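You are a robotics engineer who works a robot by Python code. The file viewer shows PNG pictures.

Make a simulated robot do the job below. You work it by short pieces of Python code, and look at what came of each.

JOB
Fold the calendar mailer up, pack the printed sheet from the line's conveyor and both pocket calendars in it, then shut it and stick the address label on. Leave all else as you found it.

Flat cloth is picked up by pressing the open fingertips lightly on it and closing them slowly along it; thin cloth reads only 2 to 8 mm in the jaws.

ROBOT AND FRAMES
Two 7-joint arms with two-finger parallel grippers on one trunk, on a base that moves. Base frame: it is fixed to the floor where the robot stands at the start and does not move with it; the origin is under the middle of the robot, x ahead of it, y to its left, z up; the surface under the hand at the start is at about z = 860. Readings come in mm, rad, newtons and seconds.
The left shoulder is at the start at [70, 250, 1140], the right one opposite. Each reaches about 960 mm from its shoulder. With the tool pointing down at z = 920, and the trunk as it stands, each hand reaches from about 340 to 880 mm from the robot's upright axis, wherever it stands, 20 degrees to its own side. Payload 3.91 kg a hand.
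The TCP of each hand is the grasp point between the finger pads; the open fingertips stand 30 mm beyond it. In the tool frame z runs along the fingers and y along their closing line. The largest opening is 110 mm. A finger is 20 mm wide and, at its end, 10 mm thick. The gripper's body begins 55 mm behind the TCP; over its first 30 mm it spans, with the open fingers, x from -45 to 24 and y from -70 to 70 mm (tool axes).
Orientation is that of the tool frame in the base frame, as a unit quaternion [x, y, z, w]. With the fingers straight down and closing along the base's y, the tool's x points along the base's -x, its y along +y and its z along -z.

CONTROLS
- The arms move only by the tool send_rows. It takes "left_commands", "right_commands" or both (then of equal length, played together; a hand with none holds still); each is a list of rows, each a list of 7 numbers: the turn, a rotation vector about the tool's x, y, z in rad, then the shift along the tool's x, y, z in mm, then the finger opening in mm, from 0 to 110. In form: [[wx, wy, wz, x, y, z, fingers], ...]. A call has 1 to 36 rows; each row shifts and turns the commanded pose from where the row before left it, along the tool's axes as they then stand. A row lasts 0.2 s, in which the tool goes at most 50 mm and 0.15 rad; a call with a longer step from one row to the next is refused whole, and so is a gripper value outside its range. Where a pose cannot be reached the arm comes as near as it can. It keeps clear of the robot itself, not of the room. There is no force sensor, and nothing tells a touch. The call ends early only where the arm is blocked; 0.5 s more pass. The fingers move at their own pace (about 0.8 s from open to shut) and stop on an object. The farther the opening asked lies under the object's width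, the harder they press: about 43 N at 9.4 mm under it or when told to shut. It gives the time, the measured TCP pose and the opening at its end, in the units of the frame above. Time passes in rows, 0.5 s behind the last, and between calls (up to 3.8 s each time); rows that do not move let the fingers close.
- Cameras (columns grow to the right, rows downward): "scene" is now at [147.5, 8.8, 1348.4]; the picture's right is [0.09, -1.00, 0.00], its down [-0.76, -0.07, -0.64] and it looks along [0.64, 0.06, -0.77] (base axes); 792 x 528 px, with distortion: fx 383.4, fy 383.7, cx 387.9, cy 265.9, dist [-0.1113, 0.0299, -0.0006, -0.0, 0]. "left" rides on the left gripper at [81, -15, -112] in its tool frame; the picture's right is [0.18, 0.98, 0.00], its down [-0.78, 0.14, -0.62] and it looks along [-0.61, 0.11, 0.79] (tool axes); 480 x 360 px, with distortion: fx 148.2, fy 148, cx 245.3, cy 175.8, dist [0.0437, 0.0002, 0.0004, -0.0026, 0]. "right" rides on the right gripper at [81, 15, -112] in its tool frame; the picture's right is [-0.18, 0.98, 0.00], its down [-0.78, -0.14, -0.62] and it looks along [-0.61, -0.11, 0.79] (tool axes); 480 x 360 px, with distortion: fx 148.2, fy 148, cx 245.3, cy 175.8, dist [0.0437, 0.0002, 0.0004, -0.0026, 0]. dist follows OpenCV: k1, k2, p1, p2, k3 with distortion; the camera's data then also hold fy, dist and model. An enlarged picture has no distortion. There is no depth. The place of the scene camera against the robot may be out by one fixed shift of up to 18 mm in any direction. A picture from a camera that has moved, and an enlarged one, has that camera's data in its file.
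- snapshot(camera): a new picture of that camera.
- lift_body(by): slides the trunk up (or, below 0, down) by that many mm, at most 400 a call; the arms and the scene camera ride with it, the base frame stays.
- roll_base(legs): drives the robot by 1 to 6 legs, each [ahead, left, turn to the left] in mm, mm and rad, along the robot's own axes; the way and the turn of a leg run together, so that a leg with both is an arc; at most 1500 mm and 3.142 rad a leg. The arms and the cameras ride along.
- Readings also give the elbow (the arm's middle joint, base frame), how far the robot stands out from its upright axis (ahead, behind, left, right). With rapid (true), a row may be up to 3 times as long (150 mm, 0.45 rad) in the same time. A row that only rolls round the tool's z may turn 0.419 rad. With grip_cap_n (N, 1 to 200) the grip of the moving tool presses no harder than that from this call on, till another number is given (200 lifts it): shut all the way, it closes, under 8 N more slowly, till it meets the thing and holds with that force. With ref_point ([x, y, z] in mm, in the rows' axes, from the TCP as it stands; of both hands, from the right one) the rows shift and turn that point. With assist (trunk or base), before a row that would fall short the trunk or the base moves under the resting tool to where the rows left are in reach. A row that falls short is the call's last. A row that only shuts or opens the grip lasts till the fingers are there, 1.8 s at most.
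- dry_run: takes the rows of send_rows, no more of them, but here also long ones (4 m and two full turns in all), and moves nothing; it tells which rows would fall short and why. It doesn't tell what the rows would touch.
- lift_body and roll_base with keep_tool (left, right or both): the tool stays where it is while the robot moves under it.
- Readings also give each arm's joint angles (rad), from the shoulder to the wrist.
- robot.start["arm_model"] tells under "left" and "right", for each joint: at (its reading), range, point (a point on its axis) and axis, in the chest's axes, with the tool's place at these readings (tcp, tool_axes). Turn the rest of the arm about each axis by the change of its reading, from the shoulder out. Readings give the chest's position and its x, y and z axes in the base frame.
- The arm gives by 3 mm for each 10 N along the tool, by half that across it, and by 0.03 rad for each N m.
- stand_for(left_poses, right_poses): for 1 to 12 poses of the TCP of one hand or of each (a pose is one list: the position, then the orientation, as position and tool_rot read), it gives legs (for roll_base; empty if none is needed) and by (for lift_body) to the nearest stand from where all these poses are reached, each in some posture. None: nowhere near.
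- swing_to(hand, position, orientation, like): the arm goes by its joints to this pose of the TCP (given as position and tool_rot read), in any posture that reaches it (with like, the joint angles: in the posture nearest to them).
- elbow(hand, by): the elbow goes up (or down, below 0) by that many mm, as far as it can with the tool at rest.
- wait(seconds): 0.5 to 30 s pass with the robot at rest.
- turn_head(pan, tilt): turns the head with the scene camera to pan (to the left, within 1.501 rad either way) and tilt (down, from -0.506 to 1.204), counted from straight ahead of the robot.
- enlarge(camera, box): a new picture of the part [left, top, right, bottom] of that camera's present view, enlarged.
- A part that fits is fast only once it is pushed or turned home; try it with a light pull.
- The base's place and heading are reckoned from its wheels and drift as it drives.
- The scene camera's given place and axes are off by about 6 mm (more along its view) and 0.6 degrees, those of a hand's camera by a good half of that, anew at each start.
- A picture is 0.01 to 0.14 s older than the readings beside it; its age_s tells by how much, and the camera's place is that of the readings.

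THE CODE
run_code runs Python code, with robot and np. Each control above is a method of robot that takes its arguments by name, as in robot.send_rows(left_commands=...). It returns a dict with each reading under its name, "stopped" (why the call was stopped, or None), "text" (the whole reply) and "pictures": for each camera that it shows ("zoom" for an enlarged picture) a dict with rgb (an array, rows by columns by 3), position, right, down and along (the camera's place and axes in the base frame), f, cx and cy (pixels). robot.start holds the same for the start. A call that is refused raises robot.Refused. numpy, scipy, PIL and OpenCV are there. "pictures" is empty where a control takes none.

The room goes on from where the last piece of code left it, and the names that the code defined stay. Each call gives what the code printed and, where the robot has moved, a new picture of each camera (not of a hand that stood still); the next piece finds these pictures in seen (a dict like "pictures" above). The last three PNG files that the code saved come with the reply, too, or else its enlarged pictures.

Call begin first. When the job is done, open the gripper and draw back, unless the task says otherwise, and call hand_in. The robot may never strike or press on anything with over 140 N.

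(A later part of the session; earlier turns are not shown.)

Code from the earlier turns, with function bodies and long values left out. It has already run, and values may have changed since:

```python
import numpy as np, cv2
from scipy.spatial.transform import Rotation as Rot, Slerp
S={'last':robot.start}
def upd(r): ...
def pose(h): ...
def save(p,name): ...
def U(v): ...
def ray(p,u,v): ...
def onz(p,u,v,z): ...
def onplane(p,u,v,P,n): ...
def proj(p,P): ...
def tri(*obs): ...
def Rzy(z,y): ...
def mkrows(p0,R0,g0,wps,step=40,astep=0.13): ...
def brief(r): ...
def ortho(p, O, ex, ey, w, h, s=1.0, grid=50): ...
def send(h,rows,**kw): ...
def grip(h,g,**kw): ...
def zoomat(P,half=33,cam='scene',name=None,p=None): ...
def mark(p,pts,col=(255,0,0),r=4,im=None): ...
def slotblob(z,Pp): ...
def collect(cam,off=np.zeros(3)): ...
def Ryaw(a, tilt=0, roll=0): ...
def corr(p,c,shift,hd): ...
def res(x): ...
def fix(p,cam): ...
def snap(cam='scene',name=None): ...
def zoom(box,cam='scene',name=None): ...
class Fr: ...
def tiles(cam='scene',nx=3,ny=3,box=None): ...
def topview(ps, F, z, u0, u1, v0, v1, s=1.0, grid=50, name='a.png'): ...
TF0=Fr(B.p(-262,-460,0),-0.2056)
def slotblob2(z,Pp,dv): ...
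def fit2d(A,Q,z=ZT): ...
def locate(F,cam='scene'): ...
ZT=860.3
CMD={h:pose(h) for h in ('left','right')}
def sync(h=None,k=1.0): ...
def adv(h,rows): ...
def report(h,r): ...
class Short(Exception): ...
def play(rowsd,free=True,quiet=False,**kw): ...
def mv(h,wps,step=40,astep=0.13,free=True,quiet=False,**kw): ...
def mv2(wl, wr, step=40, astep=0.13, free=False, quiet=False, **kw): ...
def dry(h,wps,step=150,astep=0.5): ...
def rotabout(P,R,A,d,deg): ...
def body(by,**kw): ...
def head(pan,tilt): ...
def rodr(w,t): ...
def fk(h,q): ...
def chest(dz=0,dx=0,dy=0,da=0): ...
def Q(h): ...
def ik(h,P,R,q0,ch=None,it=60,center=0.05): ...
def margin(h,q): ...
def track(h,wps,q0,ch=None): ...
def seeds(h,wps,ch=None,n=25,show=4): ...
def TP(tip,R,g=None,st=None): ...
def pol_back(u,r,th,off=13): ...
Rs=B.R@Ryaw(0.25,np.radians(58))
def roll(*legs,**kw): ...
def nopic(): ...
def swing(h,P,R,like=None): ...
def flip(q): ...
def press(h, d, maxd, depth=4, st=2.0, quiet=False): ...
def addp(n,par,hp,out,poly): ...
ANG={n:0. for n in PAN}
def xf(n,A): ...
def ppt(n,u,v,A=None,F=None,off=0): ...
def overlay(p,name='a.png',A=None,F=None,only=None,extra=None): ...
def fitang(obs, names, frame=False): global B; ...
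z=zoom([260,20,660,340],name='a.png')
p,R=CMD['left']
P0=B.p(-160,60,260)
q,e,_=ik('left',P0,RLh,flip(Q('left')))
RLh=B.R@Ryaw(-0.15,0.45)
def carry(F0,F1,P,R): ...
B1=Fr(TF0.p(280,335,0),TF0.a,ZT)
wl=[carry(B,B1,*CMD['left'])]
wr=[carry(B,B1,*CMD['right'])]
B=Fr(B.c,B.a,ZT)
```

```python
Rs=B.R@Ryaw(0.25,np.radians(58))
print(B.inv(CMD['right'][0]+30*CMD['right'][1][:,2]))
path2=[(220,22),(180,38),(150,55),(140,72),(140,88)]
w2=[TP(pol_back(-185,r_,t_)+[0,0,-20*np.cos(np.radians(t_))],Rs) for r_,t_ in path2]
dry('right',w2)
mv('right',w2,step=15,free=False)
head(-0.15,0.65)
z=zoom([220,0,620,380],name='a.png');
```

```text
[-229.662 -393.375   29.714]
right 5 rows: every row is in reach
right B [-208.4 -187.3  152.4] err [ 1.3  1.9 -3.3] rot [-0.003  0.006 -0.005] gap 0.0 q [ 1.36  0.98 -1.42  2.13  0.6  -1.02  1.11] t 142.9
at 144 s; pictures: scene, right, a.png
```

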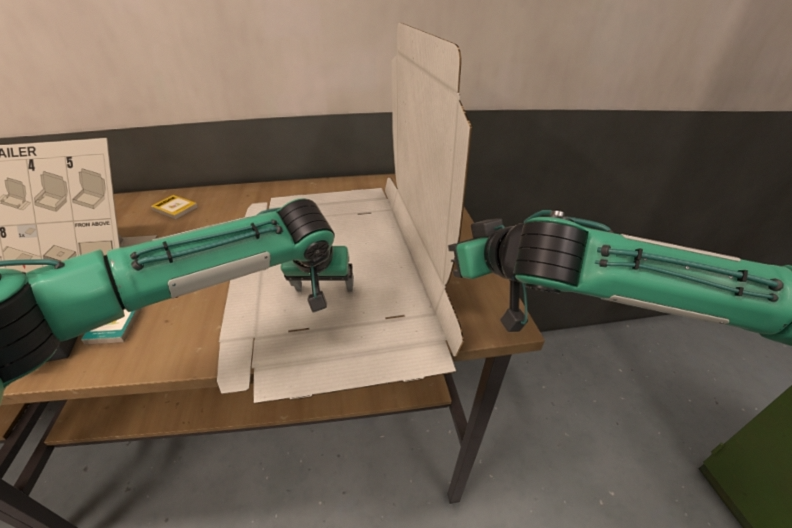

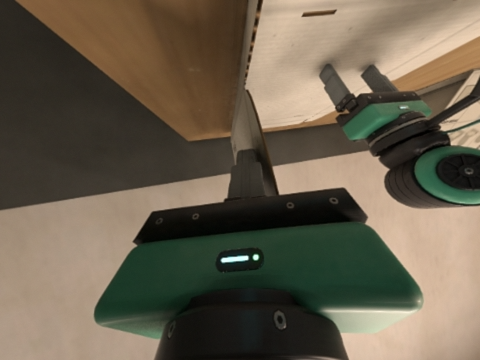

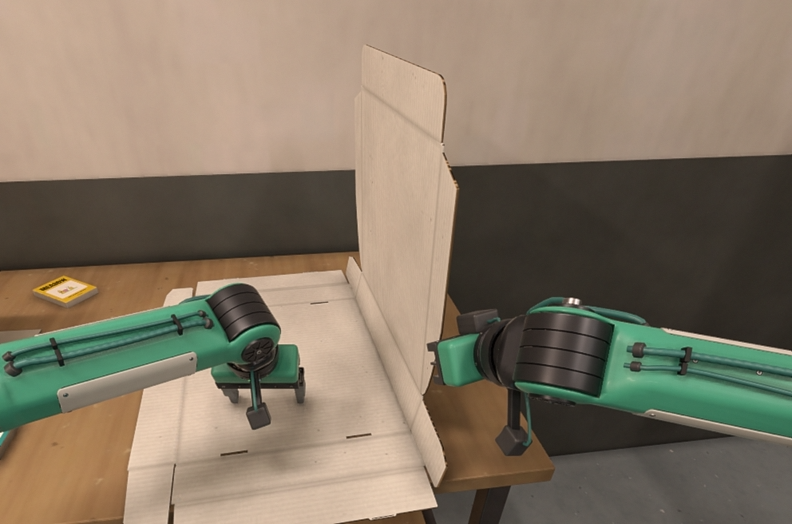

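```python
ANG['back']=70;ANG['lid']=20
fitang([(z,234,453,'floor',-192,87.8),(z,359,436,'floor',-192,-87.8),(z,319,303,'floor',192,-87.8),(z,423,394,'back',-196,-228.5),(z,441,142,'lid',-188,-553),(z,457,184,'dustN',-242,-528),(z,363,88,'lid',188,-553),(z,446,463,'ebN',-305.5,-209),(z,436,487,'ebN',-305.5,-171)],['back','lid','dustN'],frame=True)
overlay(z)
```

```text
frame moved [7.6 6.2] 0.0235
{'back': 79.2, 'lid': 12.5, 'dustN': 2.9} res [ 1.1 -2.2 -1.  -2.3  0.3 -0.6 -0.9  2.9  2.3  3.8  0.3  4.3 -1.9 -2.5 -0.8  2.3  0.5 -2.5]
at 144 s; pictures: a.png
```

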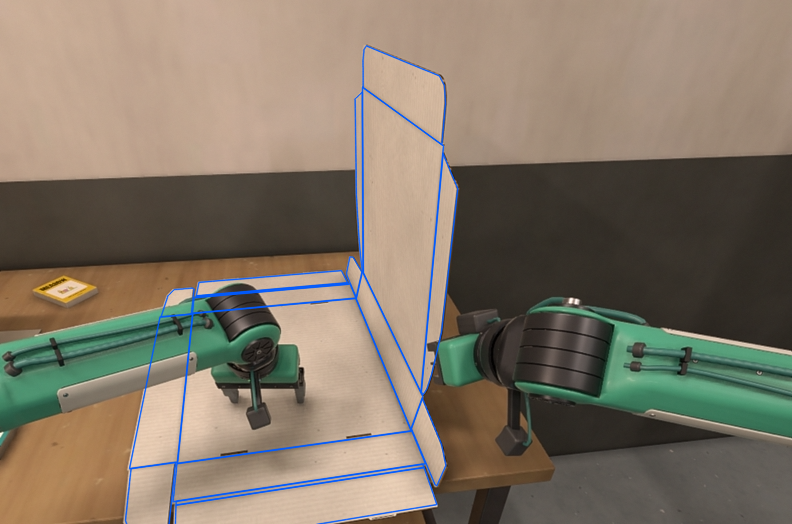

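```python
Rs2=B.R@Ryaw(np.radians(58),np.radians(50))
w3=[TP(pol_back(-175,135,94,14),B.R@Ryaw(0.5,np.radians(55))),TP(pol_back(-150,90,93,12),Rs2),TP(pol_back(-120,50,92,11),Rs2),TP(pol_back(-120,48,105,10),Rs2)]
dry('right',w3+[TP(pol_back(-120,48,120,10),Rs2)])
for a in track('right',w3,Q('right')): print(a[0].round(2),round(a[1]),round(a[2],2))
```

```text
right 6 rows: every row is in reach
[ 1.45  0.98 -1.49  1.98  0.95 -0.74  0.68] 0 0.54
[ 1.44  0.91 -1.54  1.61  1.91 -0.71 -0.56] 0 0.9
[ 1.38  0.84 -1.53  1.48  1.95 -0.7  -0.68] 0 0.91
[ 1.38  0.82 -1.54  1.48  1.93 -0.68 -0.65] 0 0.93
at 144 s; pictures: scene
```

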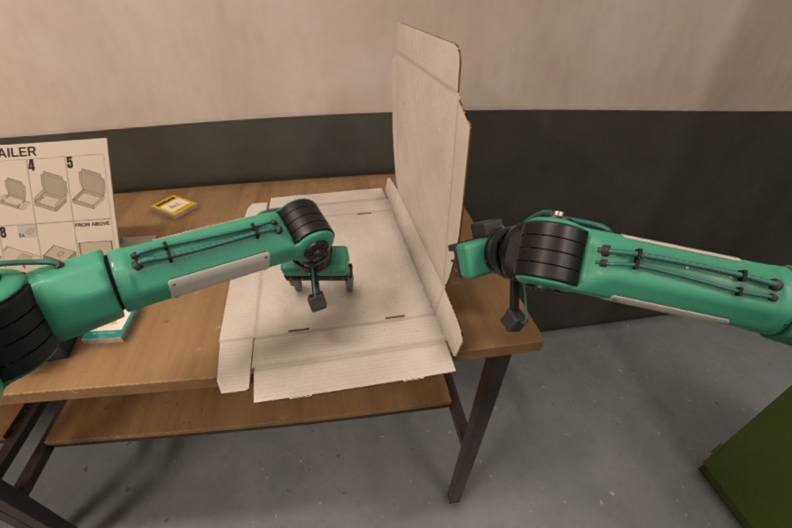

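```python
mv('right',w3,step=12,astep=0.1,free=False)
z=zoom([180,0,580,400],name='a.png');
```

```text
right B [-131.6 -182.2   69.3] err [ 0.6 -0.5  0.1] rot [ 0.005  0.003 -0.   ] gap 0.0 q [ 1.35  0.83 -1.48  1.5   1.89 -0.7  -0.62] t 147.5
at 148 s; pictures: scene, right, a.png
```

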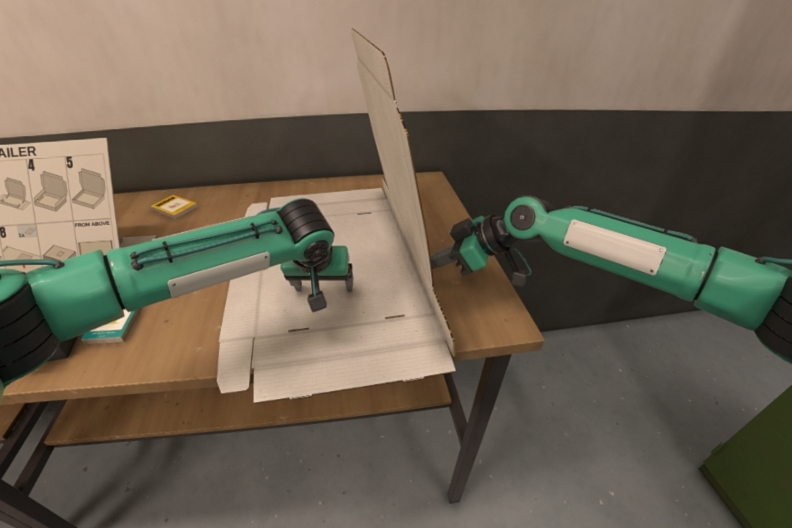

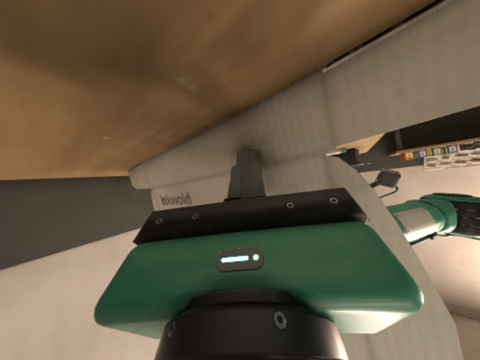

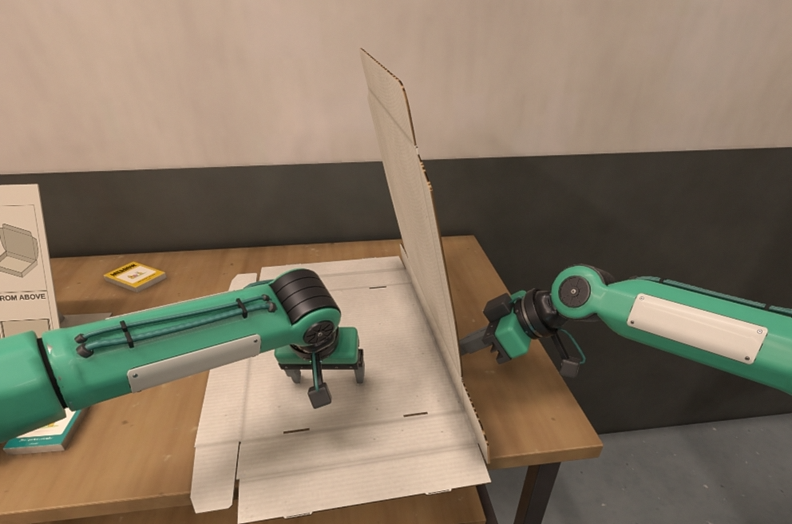

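```python
ANG['back']=100;ANG['lid']=2
fitang([(z,297,431,'floor',-192,87.8),(z,416,414,'floor',-192,-87.8),(z,376,288,'floor',192,-87.8),(z,416,146,'lid',-188,-553),(z,430,185,'dustN',-242,-528),(z,367,88,'lid',188,-553),(z,487,460,'ebN',-305.5,-171)],['back','lid'],frame=True)
mv('right',[TP(pol_back(-120,48,121,10),Rs2)],step=4,free=False)
z=zoom([180,0,580,400],name='a.png');
```

```text
frame moved [-0.6  2.1] 0.0076
{'back': 103.5, 'lid': -1.7} res [-0.6 -1.7 -2.  -1.6  0.1 -1.6  0.9  1.6  0.9  4.5 -0.8 -2.4  1.4  1.6]
right B [-132.3 -169.2   66.7] err [ 0.1 -1.   0.1] rot [0.001 0.006 0.004] gap 0.0 q [ 1.35  0.8  -1.49  1.5   1.87 -0.69 -0.59] t 148.8
at 149 s; pictures: scene, right, a.png
```

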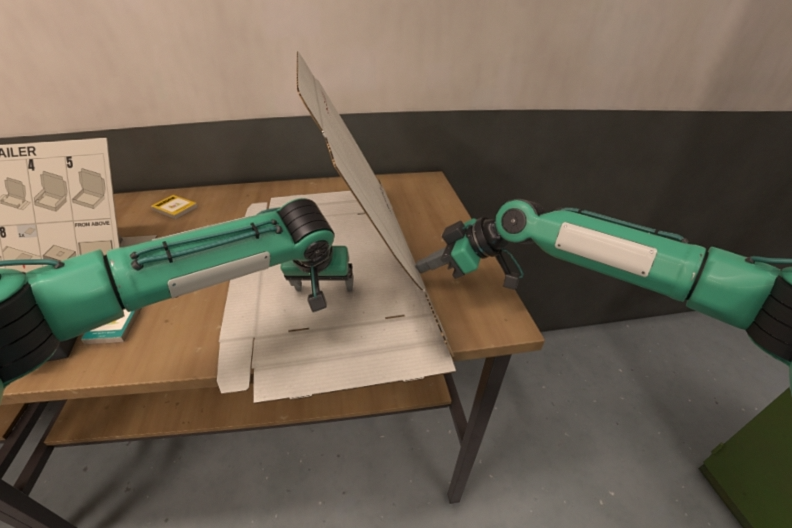

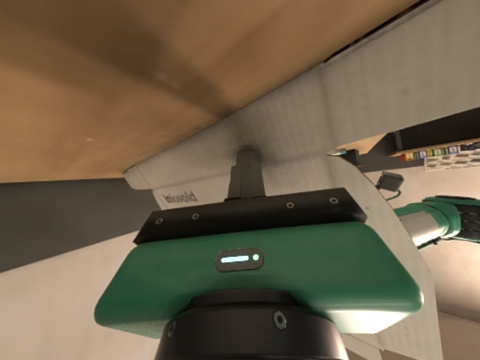

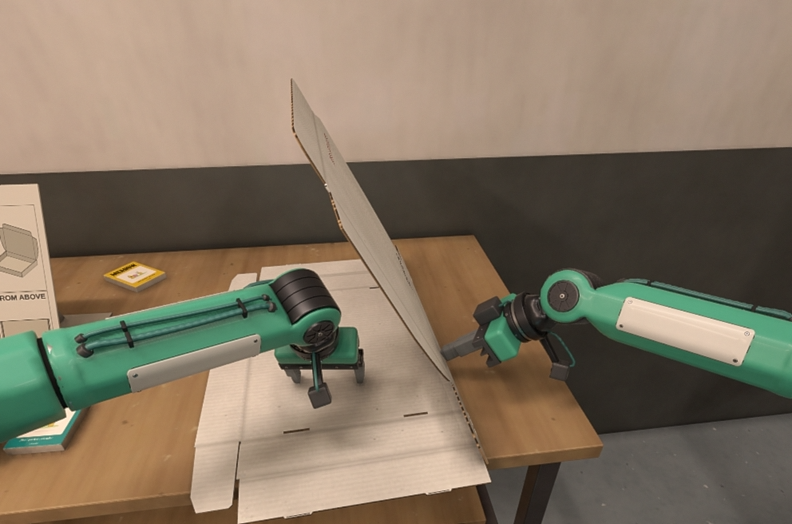

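```python
ANG['back']=118;ANG['lid']=0
fitang([(z,328,189,'lid',-188,-553),(z,339,223,'dustN',-242,-528),(z,487,460,'ebN',-305.5,-171),(z,451,382,'back',-196,-228.5)],['back','lid'])
mv('right',[TP(pol_back(-120,48,100,10),Rs2),TP(pol_back(-120,50,80,10),Rs2)],step=4,free=False)
z=zoom([180,0,580,400],name='a.png');
```

```text
{'back': 114.0, 'lid': 3.6} res [-1.8 -3.   3.1  5.   0.4  2.1 -0.5 -0.7]
right B [-132.  -202.5   67.3] err [ 0.3  0.5 -0.5] rot [-0.     0.004 -0.002] gap 0.0 q [ 1.33  0.85 -1.46  1.48  1.92 -0.72 -0.68] t 151.0
at 151 s; pictures: scene, right, a.png
```

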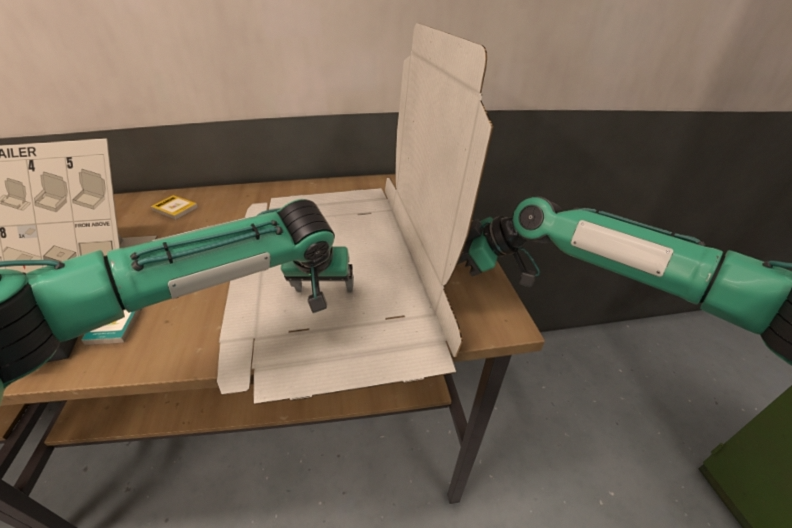

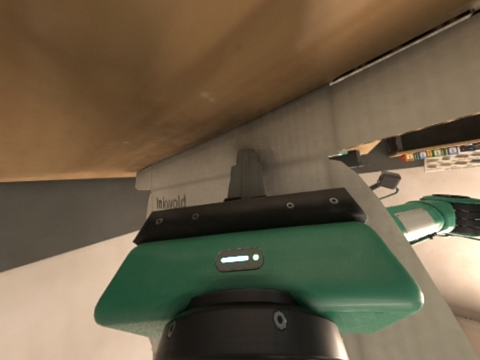

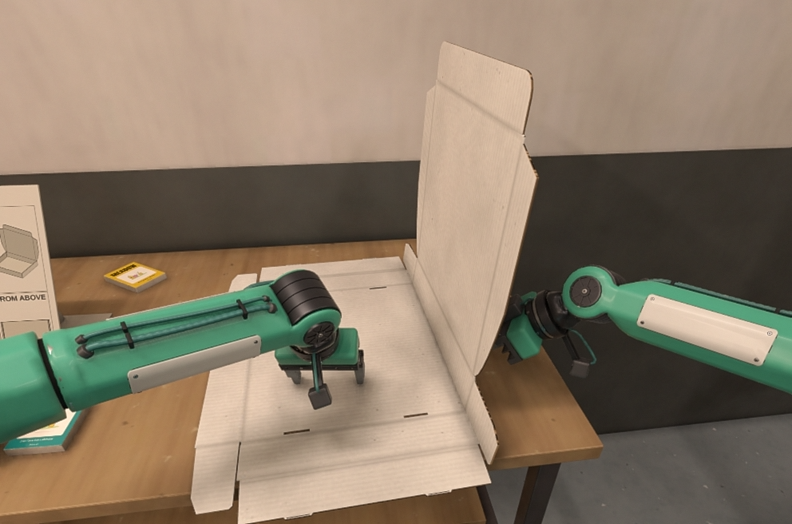

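```python
ANG['back']=80;ANG['lid']=0
fitang([(z,523,136,'lid',-188,-553),(z,537,177,'dustN',-242,-528),(z,489,464,'ebN',-305.5,-171),(z,475,378,'back',-196,-228.5),(z,436,82,'lid',188,-553)],['back','lid'])
mv('right',[TP(B.p(-120,-230,40),Rs2)],step=4,free=False)
z=zoom([180,0,680,400],name='a.png');
```

```text
{'back': 80.6, 'lid': 5.1} res [ 1.4  1.   0.3 -0.   1.2 -3.  -0.  -1.8 -1.5 -1.8]
right B [-130.7 -248.6   59.9] err [1.6 0.8 0.6] rot [0.001 0.004 0.001] gap 0.0 q [ 1.28  0.89 -1.4   1.43  1.99 -0.78 -0.8 ] t 154.4
at 154 s; pictures: scene, right, a.png
```

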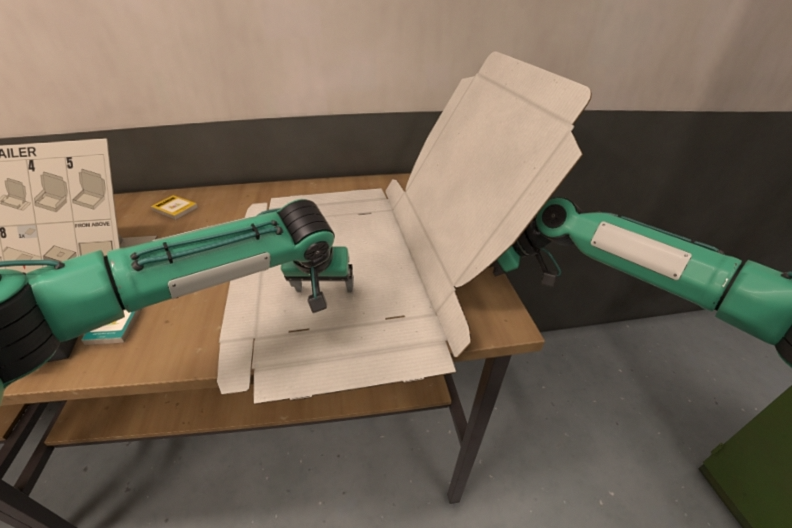

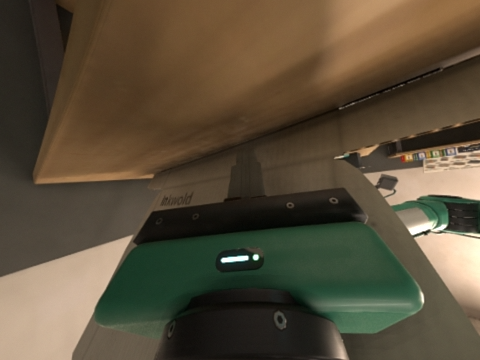

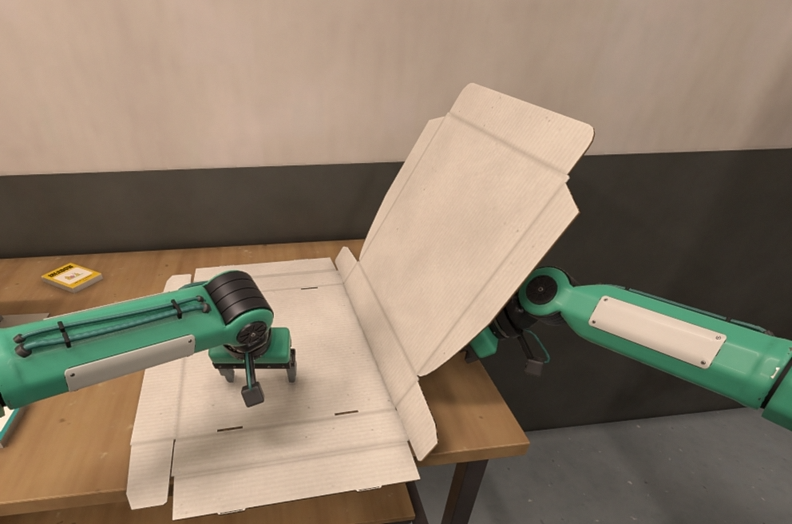

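```python
ANG['back']=60;ANG['lid']=0
fitang([(z,570,177,'lid',-188,-553),(z,578,212,'dustN',-242,-528),(z,420,461,'ebN',-305.5,-171),(z,416,376,'back',-196,-228.5),(z,447,114,'lid',188,-553),(z,437,443,'ebN',-305.5,-209)],['back','lid'])
overlay(z)
# distance of hand points to the lid plane
P,R=pose('right'); n=ppt('lid',0,-400,off=1)-ppt('lid',0,-400); o=ppt('lid',0,-400)
for nm,pt in dict(tip=(0,0,30),c1=(-45,70,-55),c2=(-45,-70,-55),c3=(-45,-85,-100),wrist=(0,0,-190)).items(): print(nm,round(float(np.dot(P+R@np.array(pt)-o,n)),1))
mv('right',[TP(B.p(-120,-290,30),Rs2)],step=6,free=False)
z=zoom([180,0,720,400],name='b.png');
```

```text
{'back': 61.2, 'lid': -0.8} res [-2.7  1.7  1.2  0.2  0.2 -3.7  1.1  1.5 -0.1  0.5 -1.3 -3.9]
tip -37.2
c1 12.9
c2 -52.5
c3 -70.6
wrist -91.1
right B [-131.9 -308.6   49.8] err [0.4 0.8 0.5] rot [0.001 0.004 0.001] gap 0.0 q [ 1.25  0.94 -1.36  1.34  2.09 -0.86 -0.97] t 156.9
at 157 s; pictures: scene, right, a.png, b.png
```

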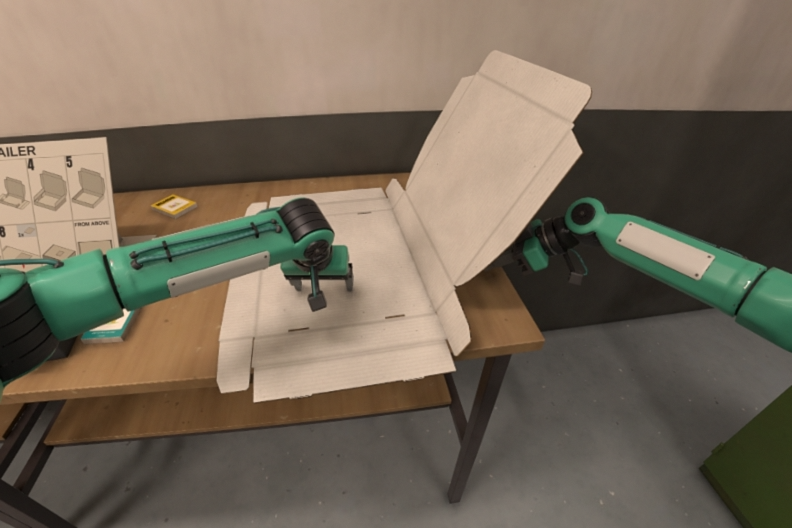

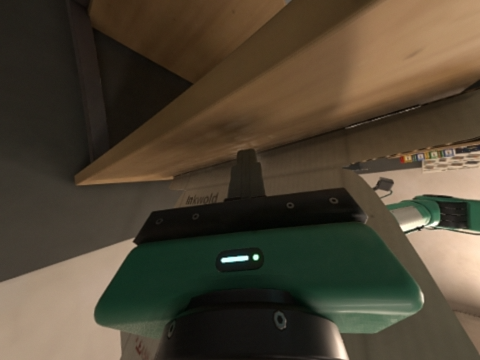

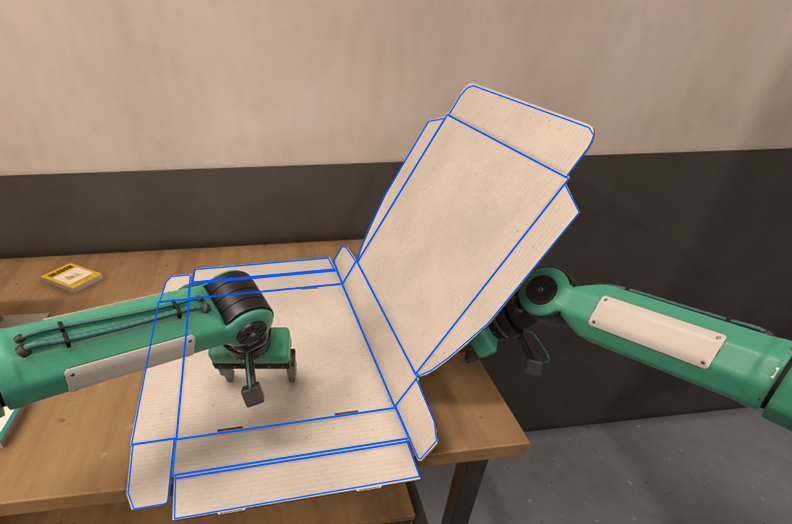

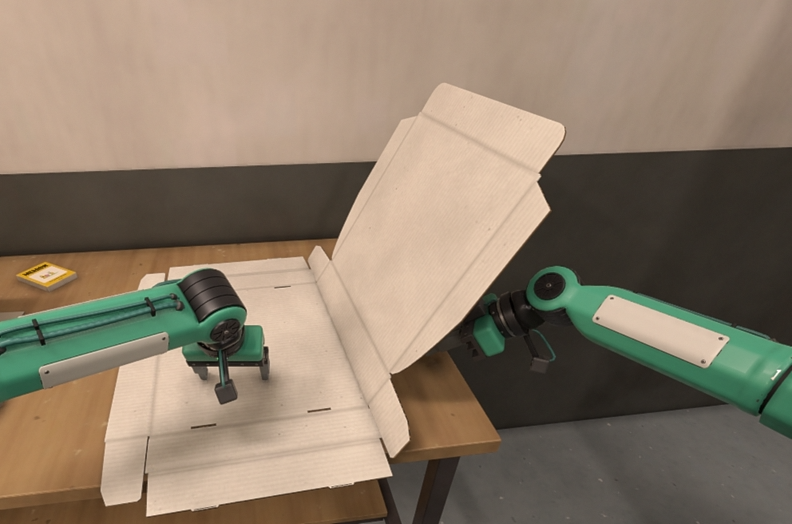

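```python
p,R=CMD['left']
mv('left',[(p+[0,0,50],R)])
RLh=B.R@Ryaw(np.radians(-60),np.radians(45))
wl=[TP(B.p(-60,125,70),RLh,90),TP(B.p(-60,125,16),RLh)]
dry('left',wl)
t=track('left',wl,Q('left'))
c,C=chest()
for a in t: print(a[0].round(2),round(a[1]),round(a[2],2),B.inv(c+C@a[3][3]).round(0),B.inv(c+C@a[3][5]).round(0))
```

```text
left B [-110.8   36.    76.2] err [-0.7  0.   1.2] rot [ 0.003 -0.001 -0.004] gap 90.3 q [ 1.49  0.33 -1.57  1.41  1.12 -1.27  1.  ] t 158.5
left 3 rows: every row is in reach
[ 1.37  0.65 -1.42  1.36  1.69 -0.82 -0.4 ] 0 1.06 [-421.  499.  233.] [-138.  260.  226.]
[ 1.3   0.64 -1.44  1.33  1.68 -0.75 -0.46] 0 1.04 [-423.  494.  208.] [-138.  260.  172.]
at 159 s; pictures: scene, left
```

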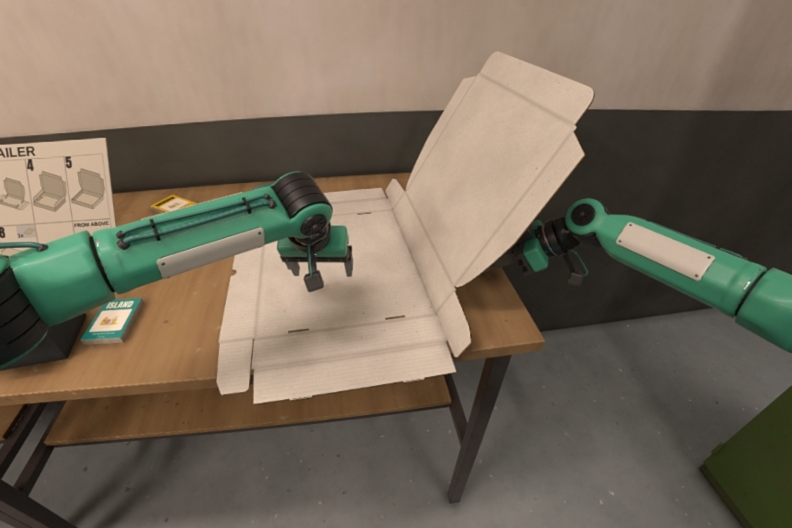

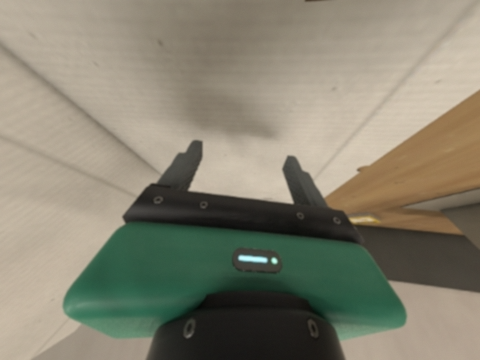

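```python
mv('left',[TP(B.p(-60,145,70),RLh,90),TP(B.p(-60,145,14),RLh)])
press('left',[0,0,-1],20,6)
B=locate(B); B=Fr(B.c,B.a,ZT)
Rs2=B.R@Ryaw(np.radians(58),np.radians(50))
wr=[TP(B.p(-100,-230,40),Rs2)]+[TP(pol_back(-100,48,a,10),Rs2) for a in (70,90,110,125,137,150)]
mv('right',wr,step=7,free=False)
z=zoom([100,50,580,420],name='a.png');
```

```text
left B [-71.2 165.2  35. ] err [-0.6  1.8 -0.2] rot [ 0.002  0.006 -0.003] gap 90.3 q [ 1.26  0.67 -1.36  1.35  1.66 -0.81 -0.47] t 160.8
left pressed: went 12.0 lag 7.5 tip [-60.1 145.3   9.4]
 slots 4
 fit res [0.5 0.7 0.7 0.6]
 moved [-4.  -1.7] -0.0072 Fr([ 669.  -242.   860.5],-0.1559)
right B [-110.9 -152.5   52.7] err [ 1.3 -4.6 -0.2] rot [-0.011  0.004 -0.007] gap 0.0 q [ 1.35  0.74 -1.5   1.45  1.84 -0.68 -0.57] t 169.3
at 169 s; pictures: scene, right, left, a.png
```

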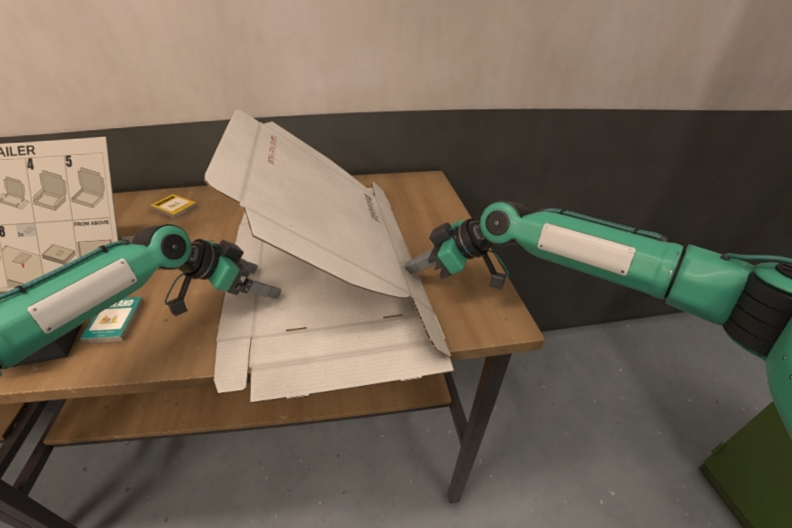

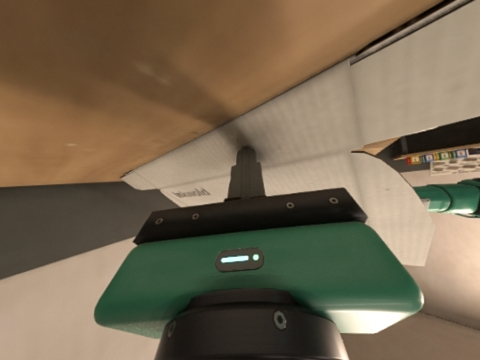

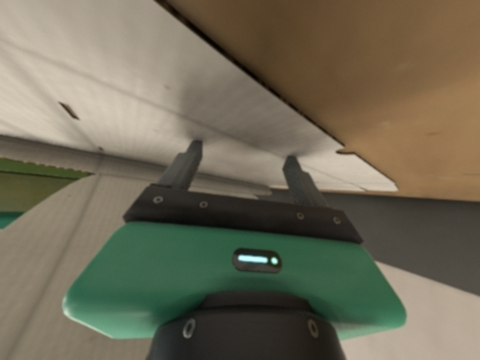

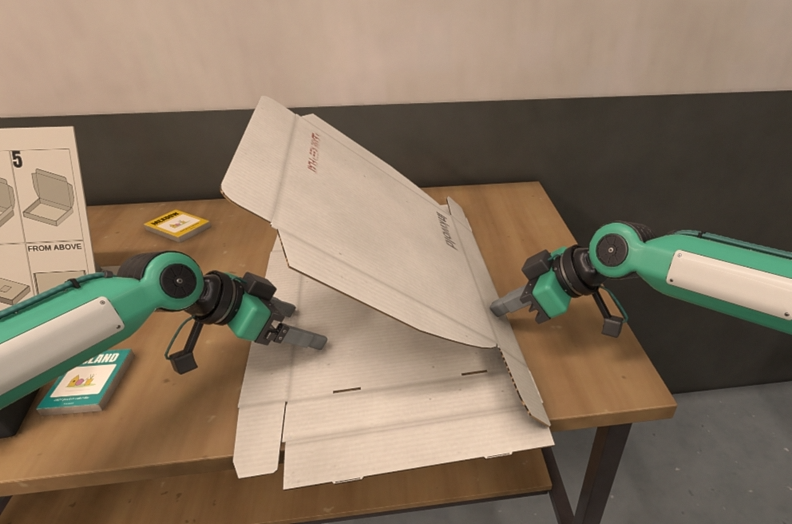

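```python
ANG['back']=135;ANG['lid']=5
fitang([(z,347,391,'floor',-192,87.8),(z,474,373,'floor',-192,-87.8),(z,273,226,'lid',-188,-553),(z,289,264,'dustN',-242,-528),(z,498,347,'back',-196,-228.5),(z,549,425,'ebN',-305.5,-171),(z,533,416,'ebN',-305.5,-209),(z,296,114,'lid',188,-553)],['back','lid'],frame=True)
overlay(z)
mv('right',[TP(pol_back(-100,48,143,10),Rs2)],step=3,free=False)
upd(robot.wait(seconds=8))
mv('right',[TP(pol_back(-100,48,a,10),Rs2) for a in (125,110,95,80)]+[TP(B.p(-100,-260,35),Rs2)],step=4)
z=zoom([180,0,680,400],name='b.png');
```

```text
frame moved [0.7 5.8] 0.0061
{'back': 133.7, 'lid': 6.3} res [-0.4 -0.1 -0.6 -0.3 -0.1 -1.4  1.3  1.9  0.9  0.7  0.8  1.2 -1.9 -1.6 -0.   0.4]
right B [-111.7 -154.9   56.5] err [ 0.6 -2.8 -0.7] rot [-0.011  0.005 -0.002] gap 0.0 q [ 1.35  0.74 -1.5   1.44  1.84 -0.69 -0.57] t 170.1
right B [-110.9 -277.1   54.4] err [1.4 2.3 0.1] rot [0.001 0.004 0.001] gap 0.0 q [ 1.28  0.88 -1.39  1.33  2.05 -0.83 -0.9 ] t 185.7
at 186 s; pictures: scene, right, a.png, b.png
```

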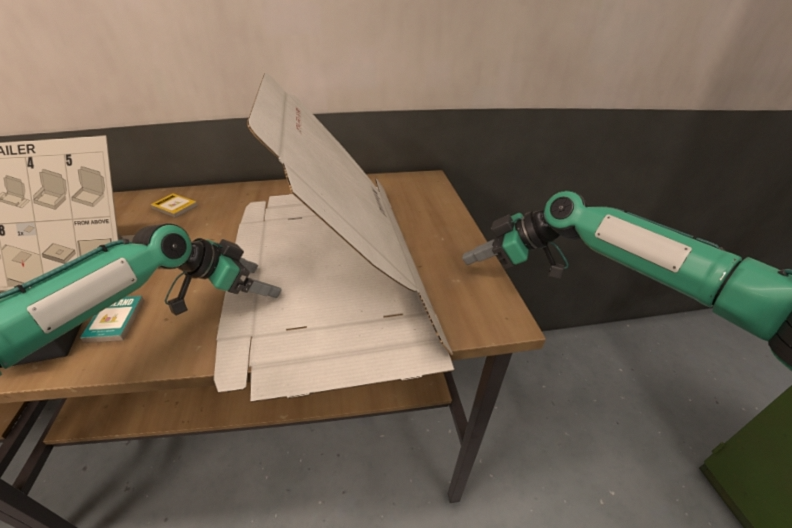

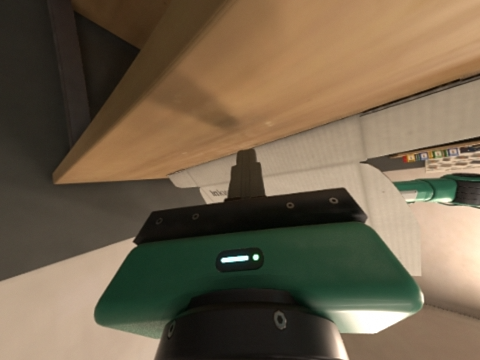

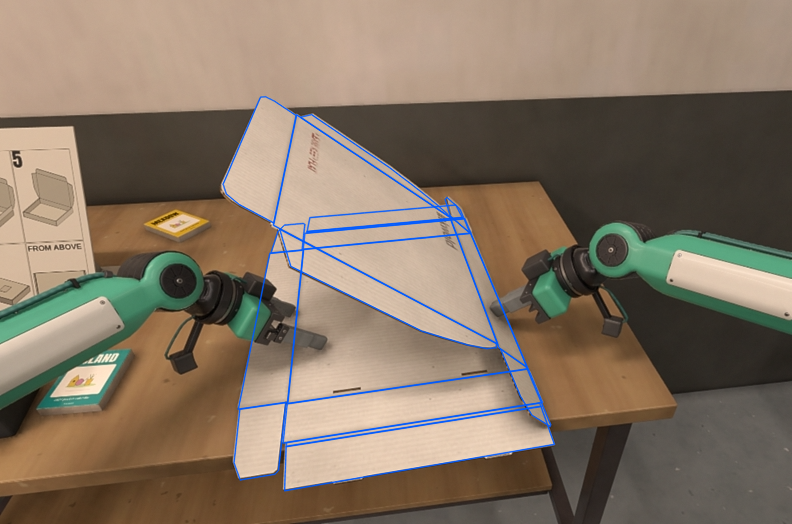

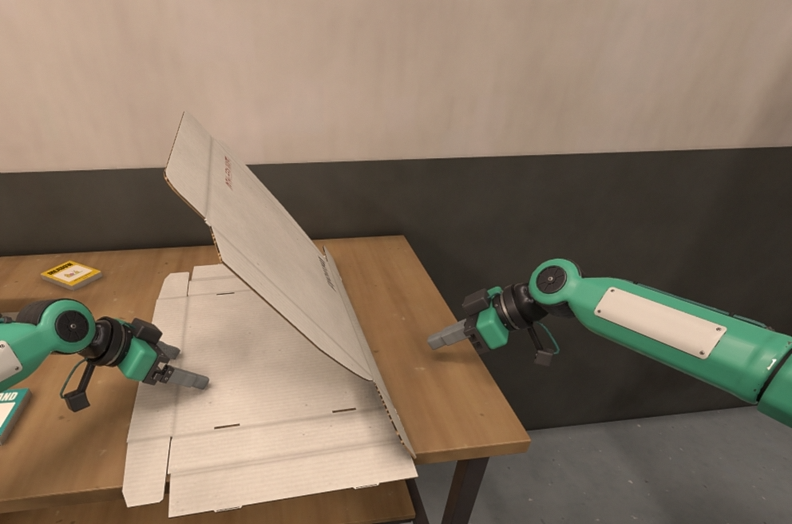

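```python
ANG['back']=115;ANG['lid']=8
fitang([(z,227,426,'floor',-192,87.8),(z,344,410,'floor',-192,-87.8),(z,226,293,'floor',192,87.8),(z,206,221,'lid',-188,-553),(z,219,258,'dustN',-242,-528),(z,373,380,'back',-196,-228.5),(z,414,456,'ebN',-305.5,-171),(z,212,137,'lid',188,-553)],['back','lid'],frame=True)
overlay(z)
upd(robot.wait(seconds=10))
z=zoom([180,0,680,400],name='b.png');
```

```text
frame moved [ 4.9 -1.6] -0.0078
{'back': 121.9, 'lid': 6.0} res [ 0.2 -2.3 -1.2 -1.9 -0.6  0.7 -0.1  0.1  2.3  2.8  0.4  1.2 -1.3  1.5  0.1 -0.3]
at 196 s; pictures: scene, a.png, b.png
```

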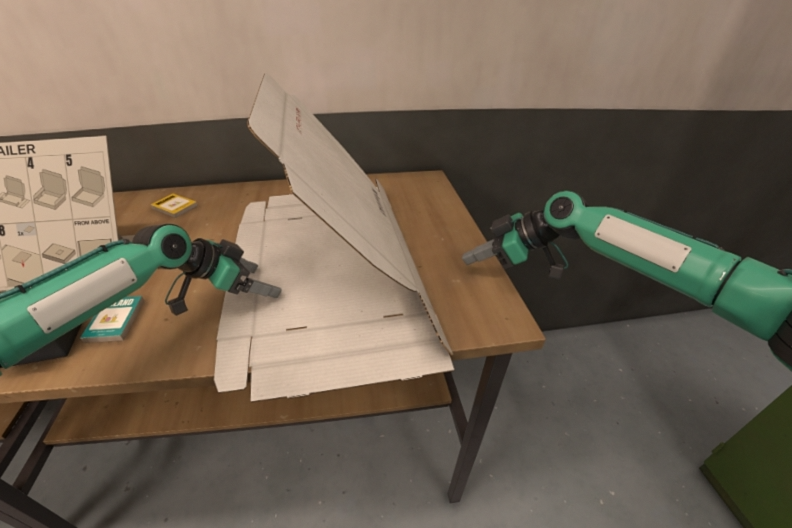

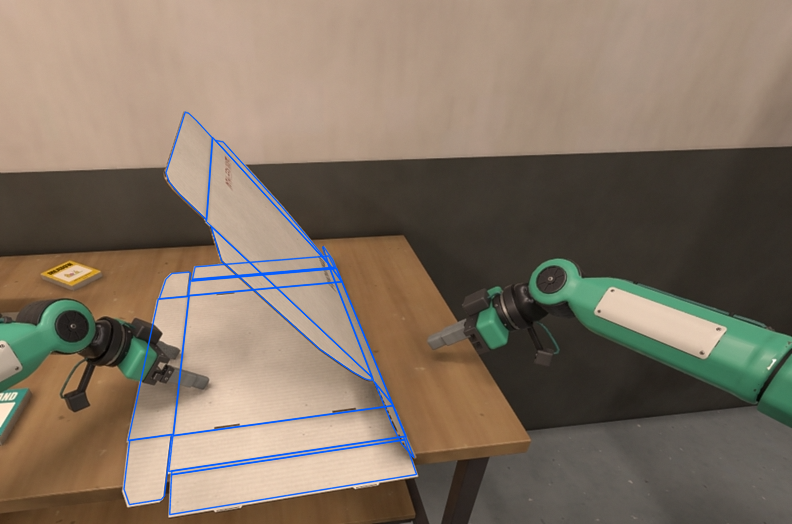

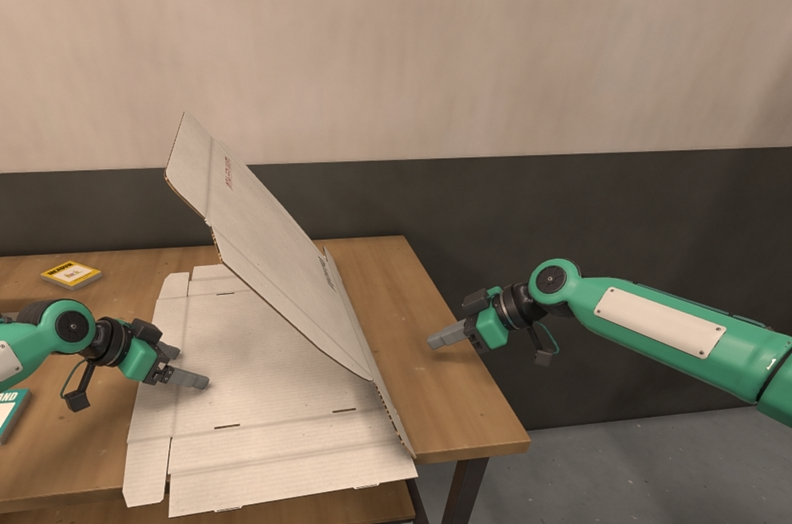

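```python
Rs=B.R@Ryaw(0.0,np.radians(60))
wr=[TP(B.p(-200,-290,130),Rs2),TP(B.p(-330,-200,200),Rs),TP(pol_back(-300,230,127,-45),Rs),TP(pol_back(-205,230,127,-40),Rs)]
wr2=[TP(pol_back(-205,230,a,-15),Rs) for a in (120,105,92)]
dry('right',wr+wr2)
mv('right',wr,step=30)
mv('right',wr2,step=10,free=False)
z=zoom([180,0,680,400],name='a.png');
mv('right',[TP(pol_back(-205,230,a,-15),Rs) for a in (105,120)],step=8,free=False)
z=zoom([180,0,680,400],name='b.png');
```

```text
right 10 rows: right hand would fall short: row 4 (row 4: joint 4 at its end (1 is at the shoulder); short by 12.0 mm and 0.052 rad; another posture of the arm reaches the last pose; with assist the robot looks for a place from which the rows are in reach)
!! None | 
right B [-345.4 -206.   211. ] err [-114.5 -211.4   35.4] rot [-0.009  0.007  0.06 ] gap 0.0 q [ 1.49  1.1  -1.39  2.52  0.63 -1.4   1.35] t 199.3
Traceback (most recent call last):
  File "code43", line 6, in <module>
    mv('right',wr,step=30)
    ~~^^^^^^^^^^^^^^^^^^^^
  File "code17", line 35, in mv
    return play({h:rows},free,quiet,**kw)
  File "code17", line 28, in play
    raise Short()
Short
at 199 s; pictures: scene, right
```

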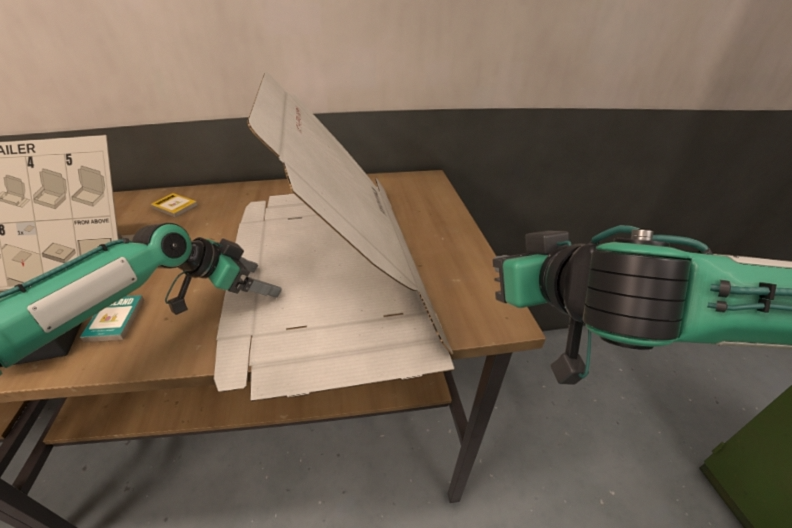

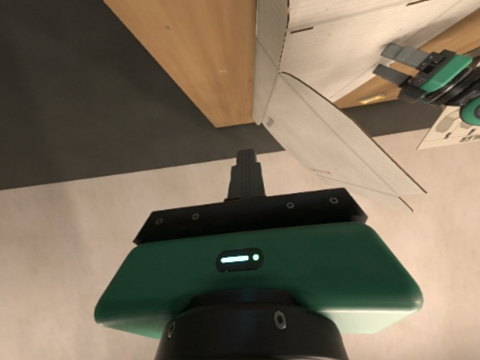

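```python
print(S['last']['text'][-600:])
_play=play
def play(rowsd,free=True,quiet=False,gate=True,**kw):
    if gate:
        for h,v in rowsd.items():
            if len(v)>1:
                # merge rows so that at most 36 are tested
                rows=v
                if len(v)>36:
                    k=int(np.ceil(len(v)/36)); rows=[]
                    for i in range(0,len(v),k):
                        p=np.zeros(3);R=np.eye(3)
                        for w in v[i:i+k]: p=p+R@np.array(w[3:6]); R=R@Rot.from_rotvec(w[:3]).as_matrix()
                        rows.append([float(a) for a in (*Rot.from_matrix(R).as_rotvec(),*p,v[i][6])])
                t=robot.dry_run(**{h+'_commands':rows})['text']
                if 'every row' not in t: print('GATE',h,len(rows),t); raise Short()
    return _play(rowsd,free,quiet,**kw)
Rs=B.R@Ryaw(0.15,np.radians(55))
mv('right',[TP(B.p(-290,-170,200),Rs)],step=20)
wr=[TP(pol_back(-285,230,127,-45),Rs),TP(pol_back(-205,230,127,-40),Rs)]
mv('right',wr,step=30)
mv('right',wr2:=[TP(pol_back(-205,230,a,-15),Rs) for a in (120,105,92)],step=10,free=False)
z=zoom([180,0,680,400],name='a.png');
mv('right',[TP(pol_back(-205,230,a,-15),Rs) for a in (105,120)],step=8,free=False)
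z=zoom([180,0,680,400],name='b.png');
```

```text
angles: [1.494, 1.096, -1.393, 2.515, 0.628, -1.4, 1.349]
right_elbow: [-11.7, -707.7, 1132.4]
right hand out of reach, approached as far as the arm can: row 13 (row 13: joint 4 at its end (1 is at the shoulder); short by 14.0 mm and 0.07 rad)
right joints allow a turn about the tool's z of: [3.142, -4.887]
trunk travel left (down, up): [-582.0, 358.0]
robot x, y, heading: [-152.1, -67.6, -0.205]
stands out: [826.0, 290.0, 563.0, 667.0]
chest position: [-151.9, -69.2, 1145.2]
chest axes: [[0.9787, -0.2055, -0.0021], [0.2055, 0.9787, 0.0], [0.0021, -0.0004, 1.0]]
head pan, tilt: [-0.15, 0.649]
right B [-313.4 -173.4  216.1] err [ 0.9  0.3 -1.1] rot [ 0.005  0.007 -0.   ] gap 0.0 q [ 1.52  0.99 -1.37  2.39  0.78 -1.35  1.25] t 200.4
right B [-229.5    0.8  177.3] err [-0.2 -0.8 -0.5] rot [ 0.002 -0.    -0.   ] gap 0.0 q [ 1.48  0.45 -1.48  2.02  0.57 -1.45  1.39] t 203.2
right B [-228.1 -145.3  247.1] err [ 1.2  0.4 -0.4] rot [ 0.002 -0.    -0.   ] gap 0.0 q [ 1.56  0.83 -1.37  2.13  0.8  -1.3   1.16] t 207.5
right B [-229.9  -39.1  210.1] err [-0.6  1.6  0.2] rot [ 0.002 -0.    -0.   ] gap 0.0 q [ 1.53  0.55 -1.43  2.06  0.66 -1.43  1.32] t 210.8
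at 211 s; pictures: scene, right, a.png, b.png
```

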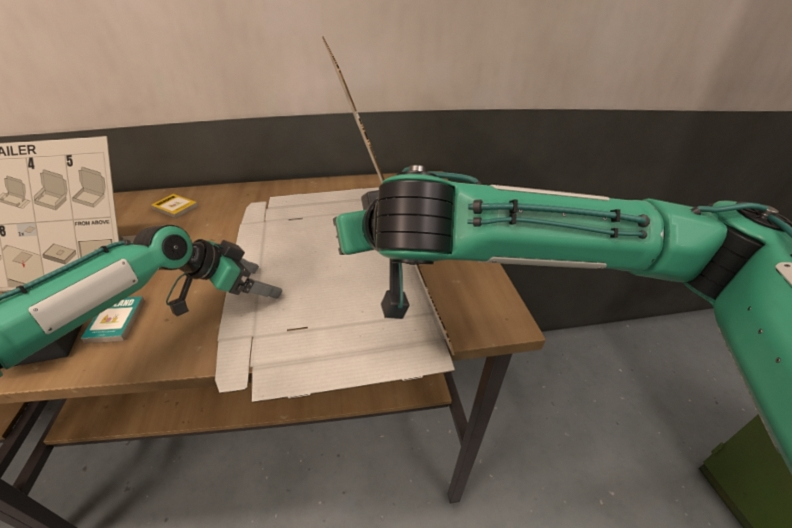

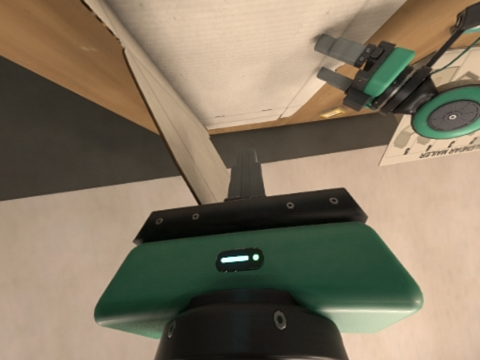

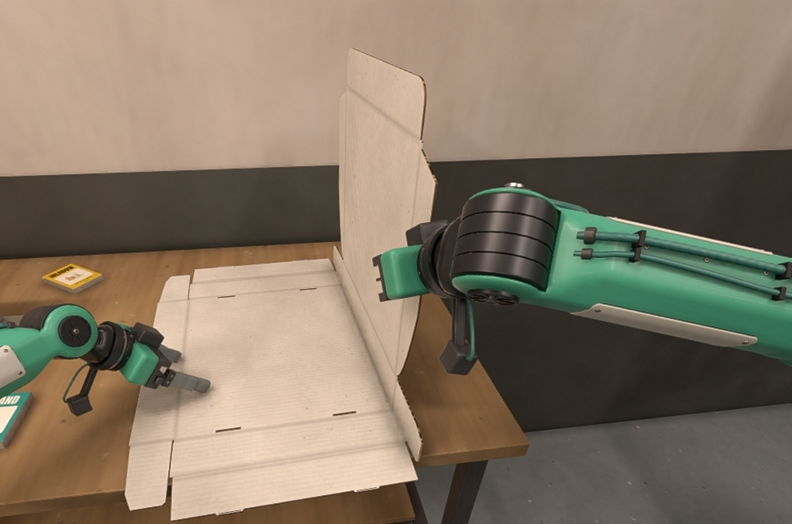

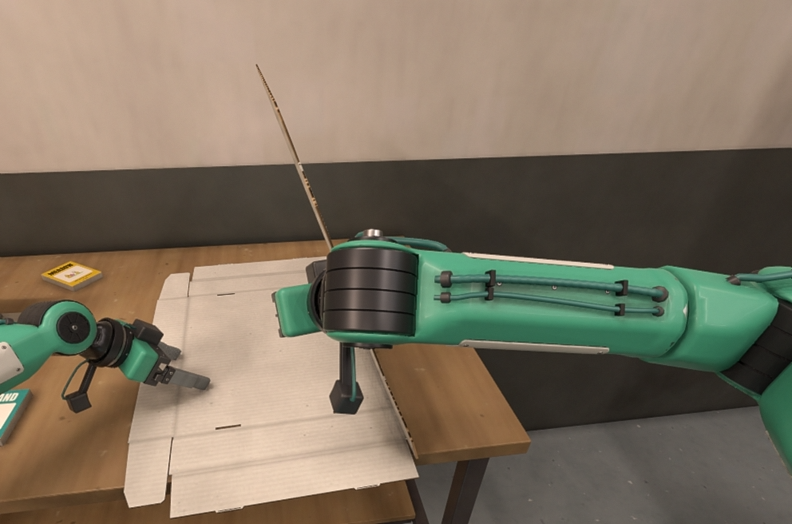

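```python
ANG['back']=108;ANG['lid']=2
fitang([(z,298,164,'lid',-188,-553),(z,308,196,'dustN',-242,-528),(z,414,456,'ebN',-305.5,-171)],['back','lid'])
mv('right',[TP(pol_back(-205,170,a,-15),Rs) for a in (112,100,86,72)],step=10,free=False)
z=zoom([180,0,680,400],name='a.png');
mv('right',[TP(pol_back(-205,170,a,-15),Rs) for a in (86,100,115)],step=8,free=False)
z=zoom([180,0,680,400],name='b.png');
```

```text
{'back': 109.9, 'lid': -0.3} res [ 0.5  1.   4.5 10.5  0.3  1.9]
right B [-229.1 -205.3  183.3] err [ 0.2  1.7 -1.2] rot [ 0.003 -0.003 -0.002] gap 0.0 q [ 1.48  0.99 -1.44  2.15  0.72 -1.13  1.13] t 215.4
right B [-231.1  -81.5  167.1] err [-1.8  1.7  1.2] rot [ 0.002 -0.    -0.005] gap 0.0 q [ 1.47  0.67 -1.47  2.11  0.6  -1.34  1.32] t 219.5
at 219 s; pictures: scene, right, a.png, b.png
```

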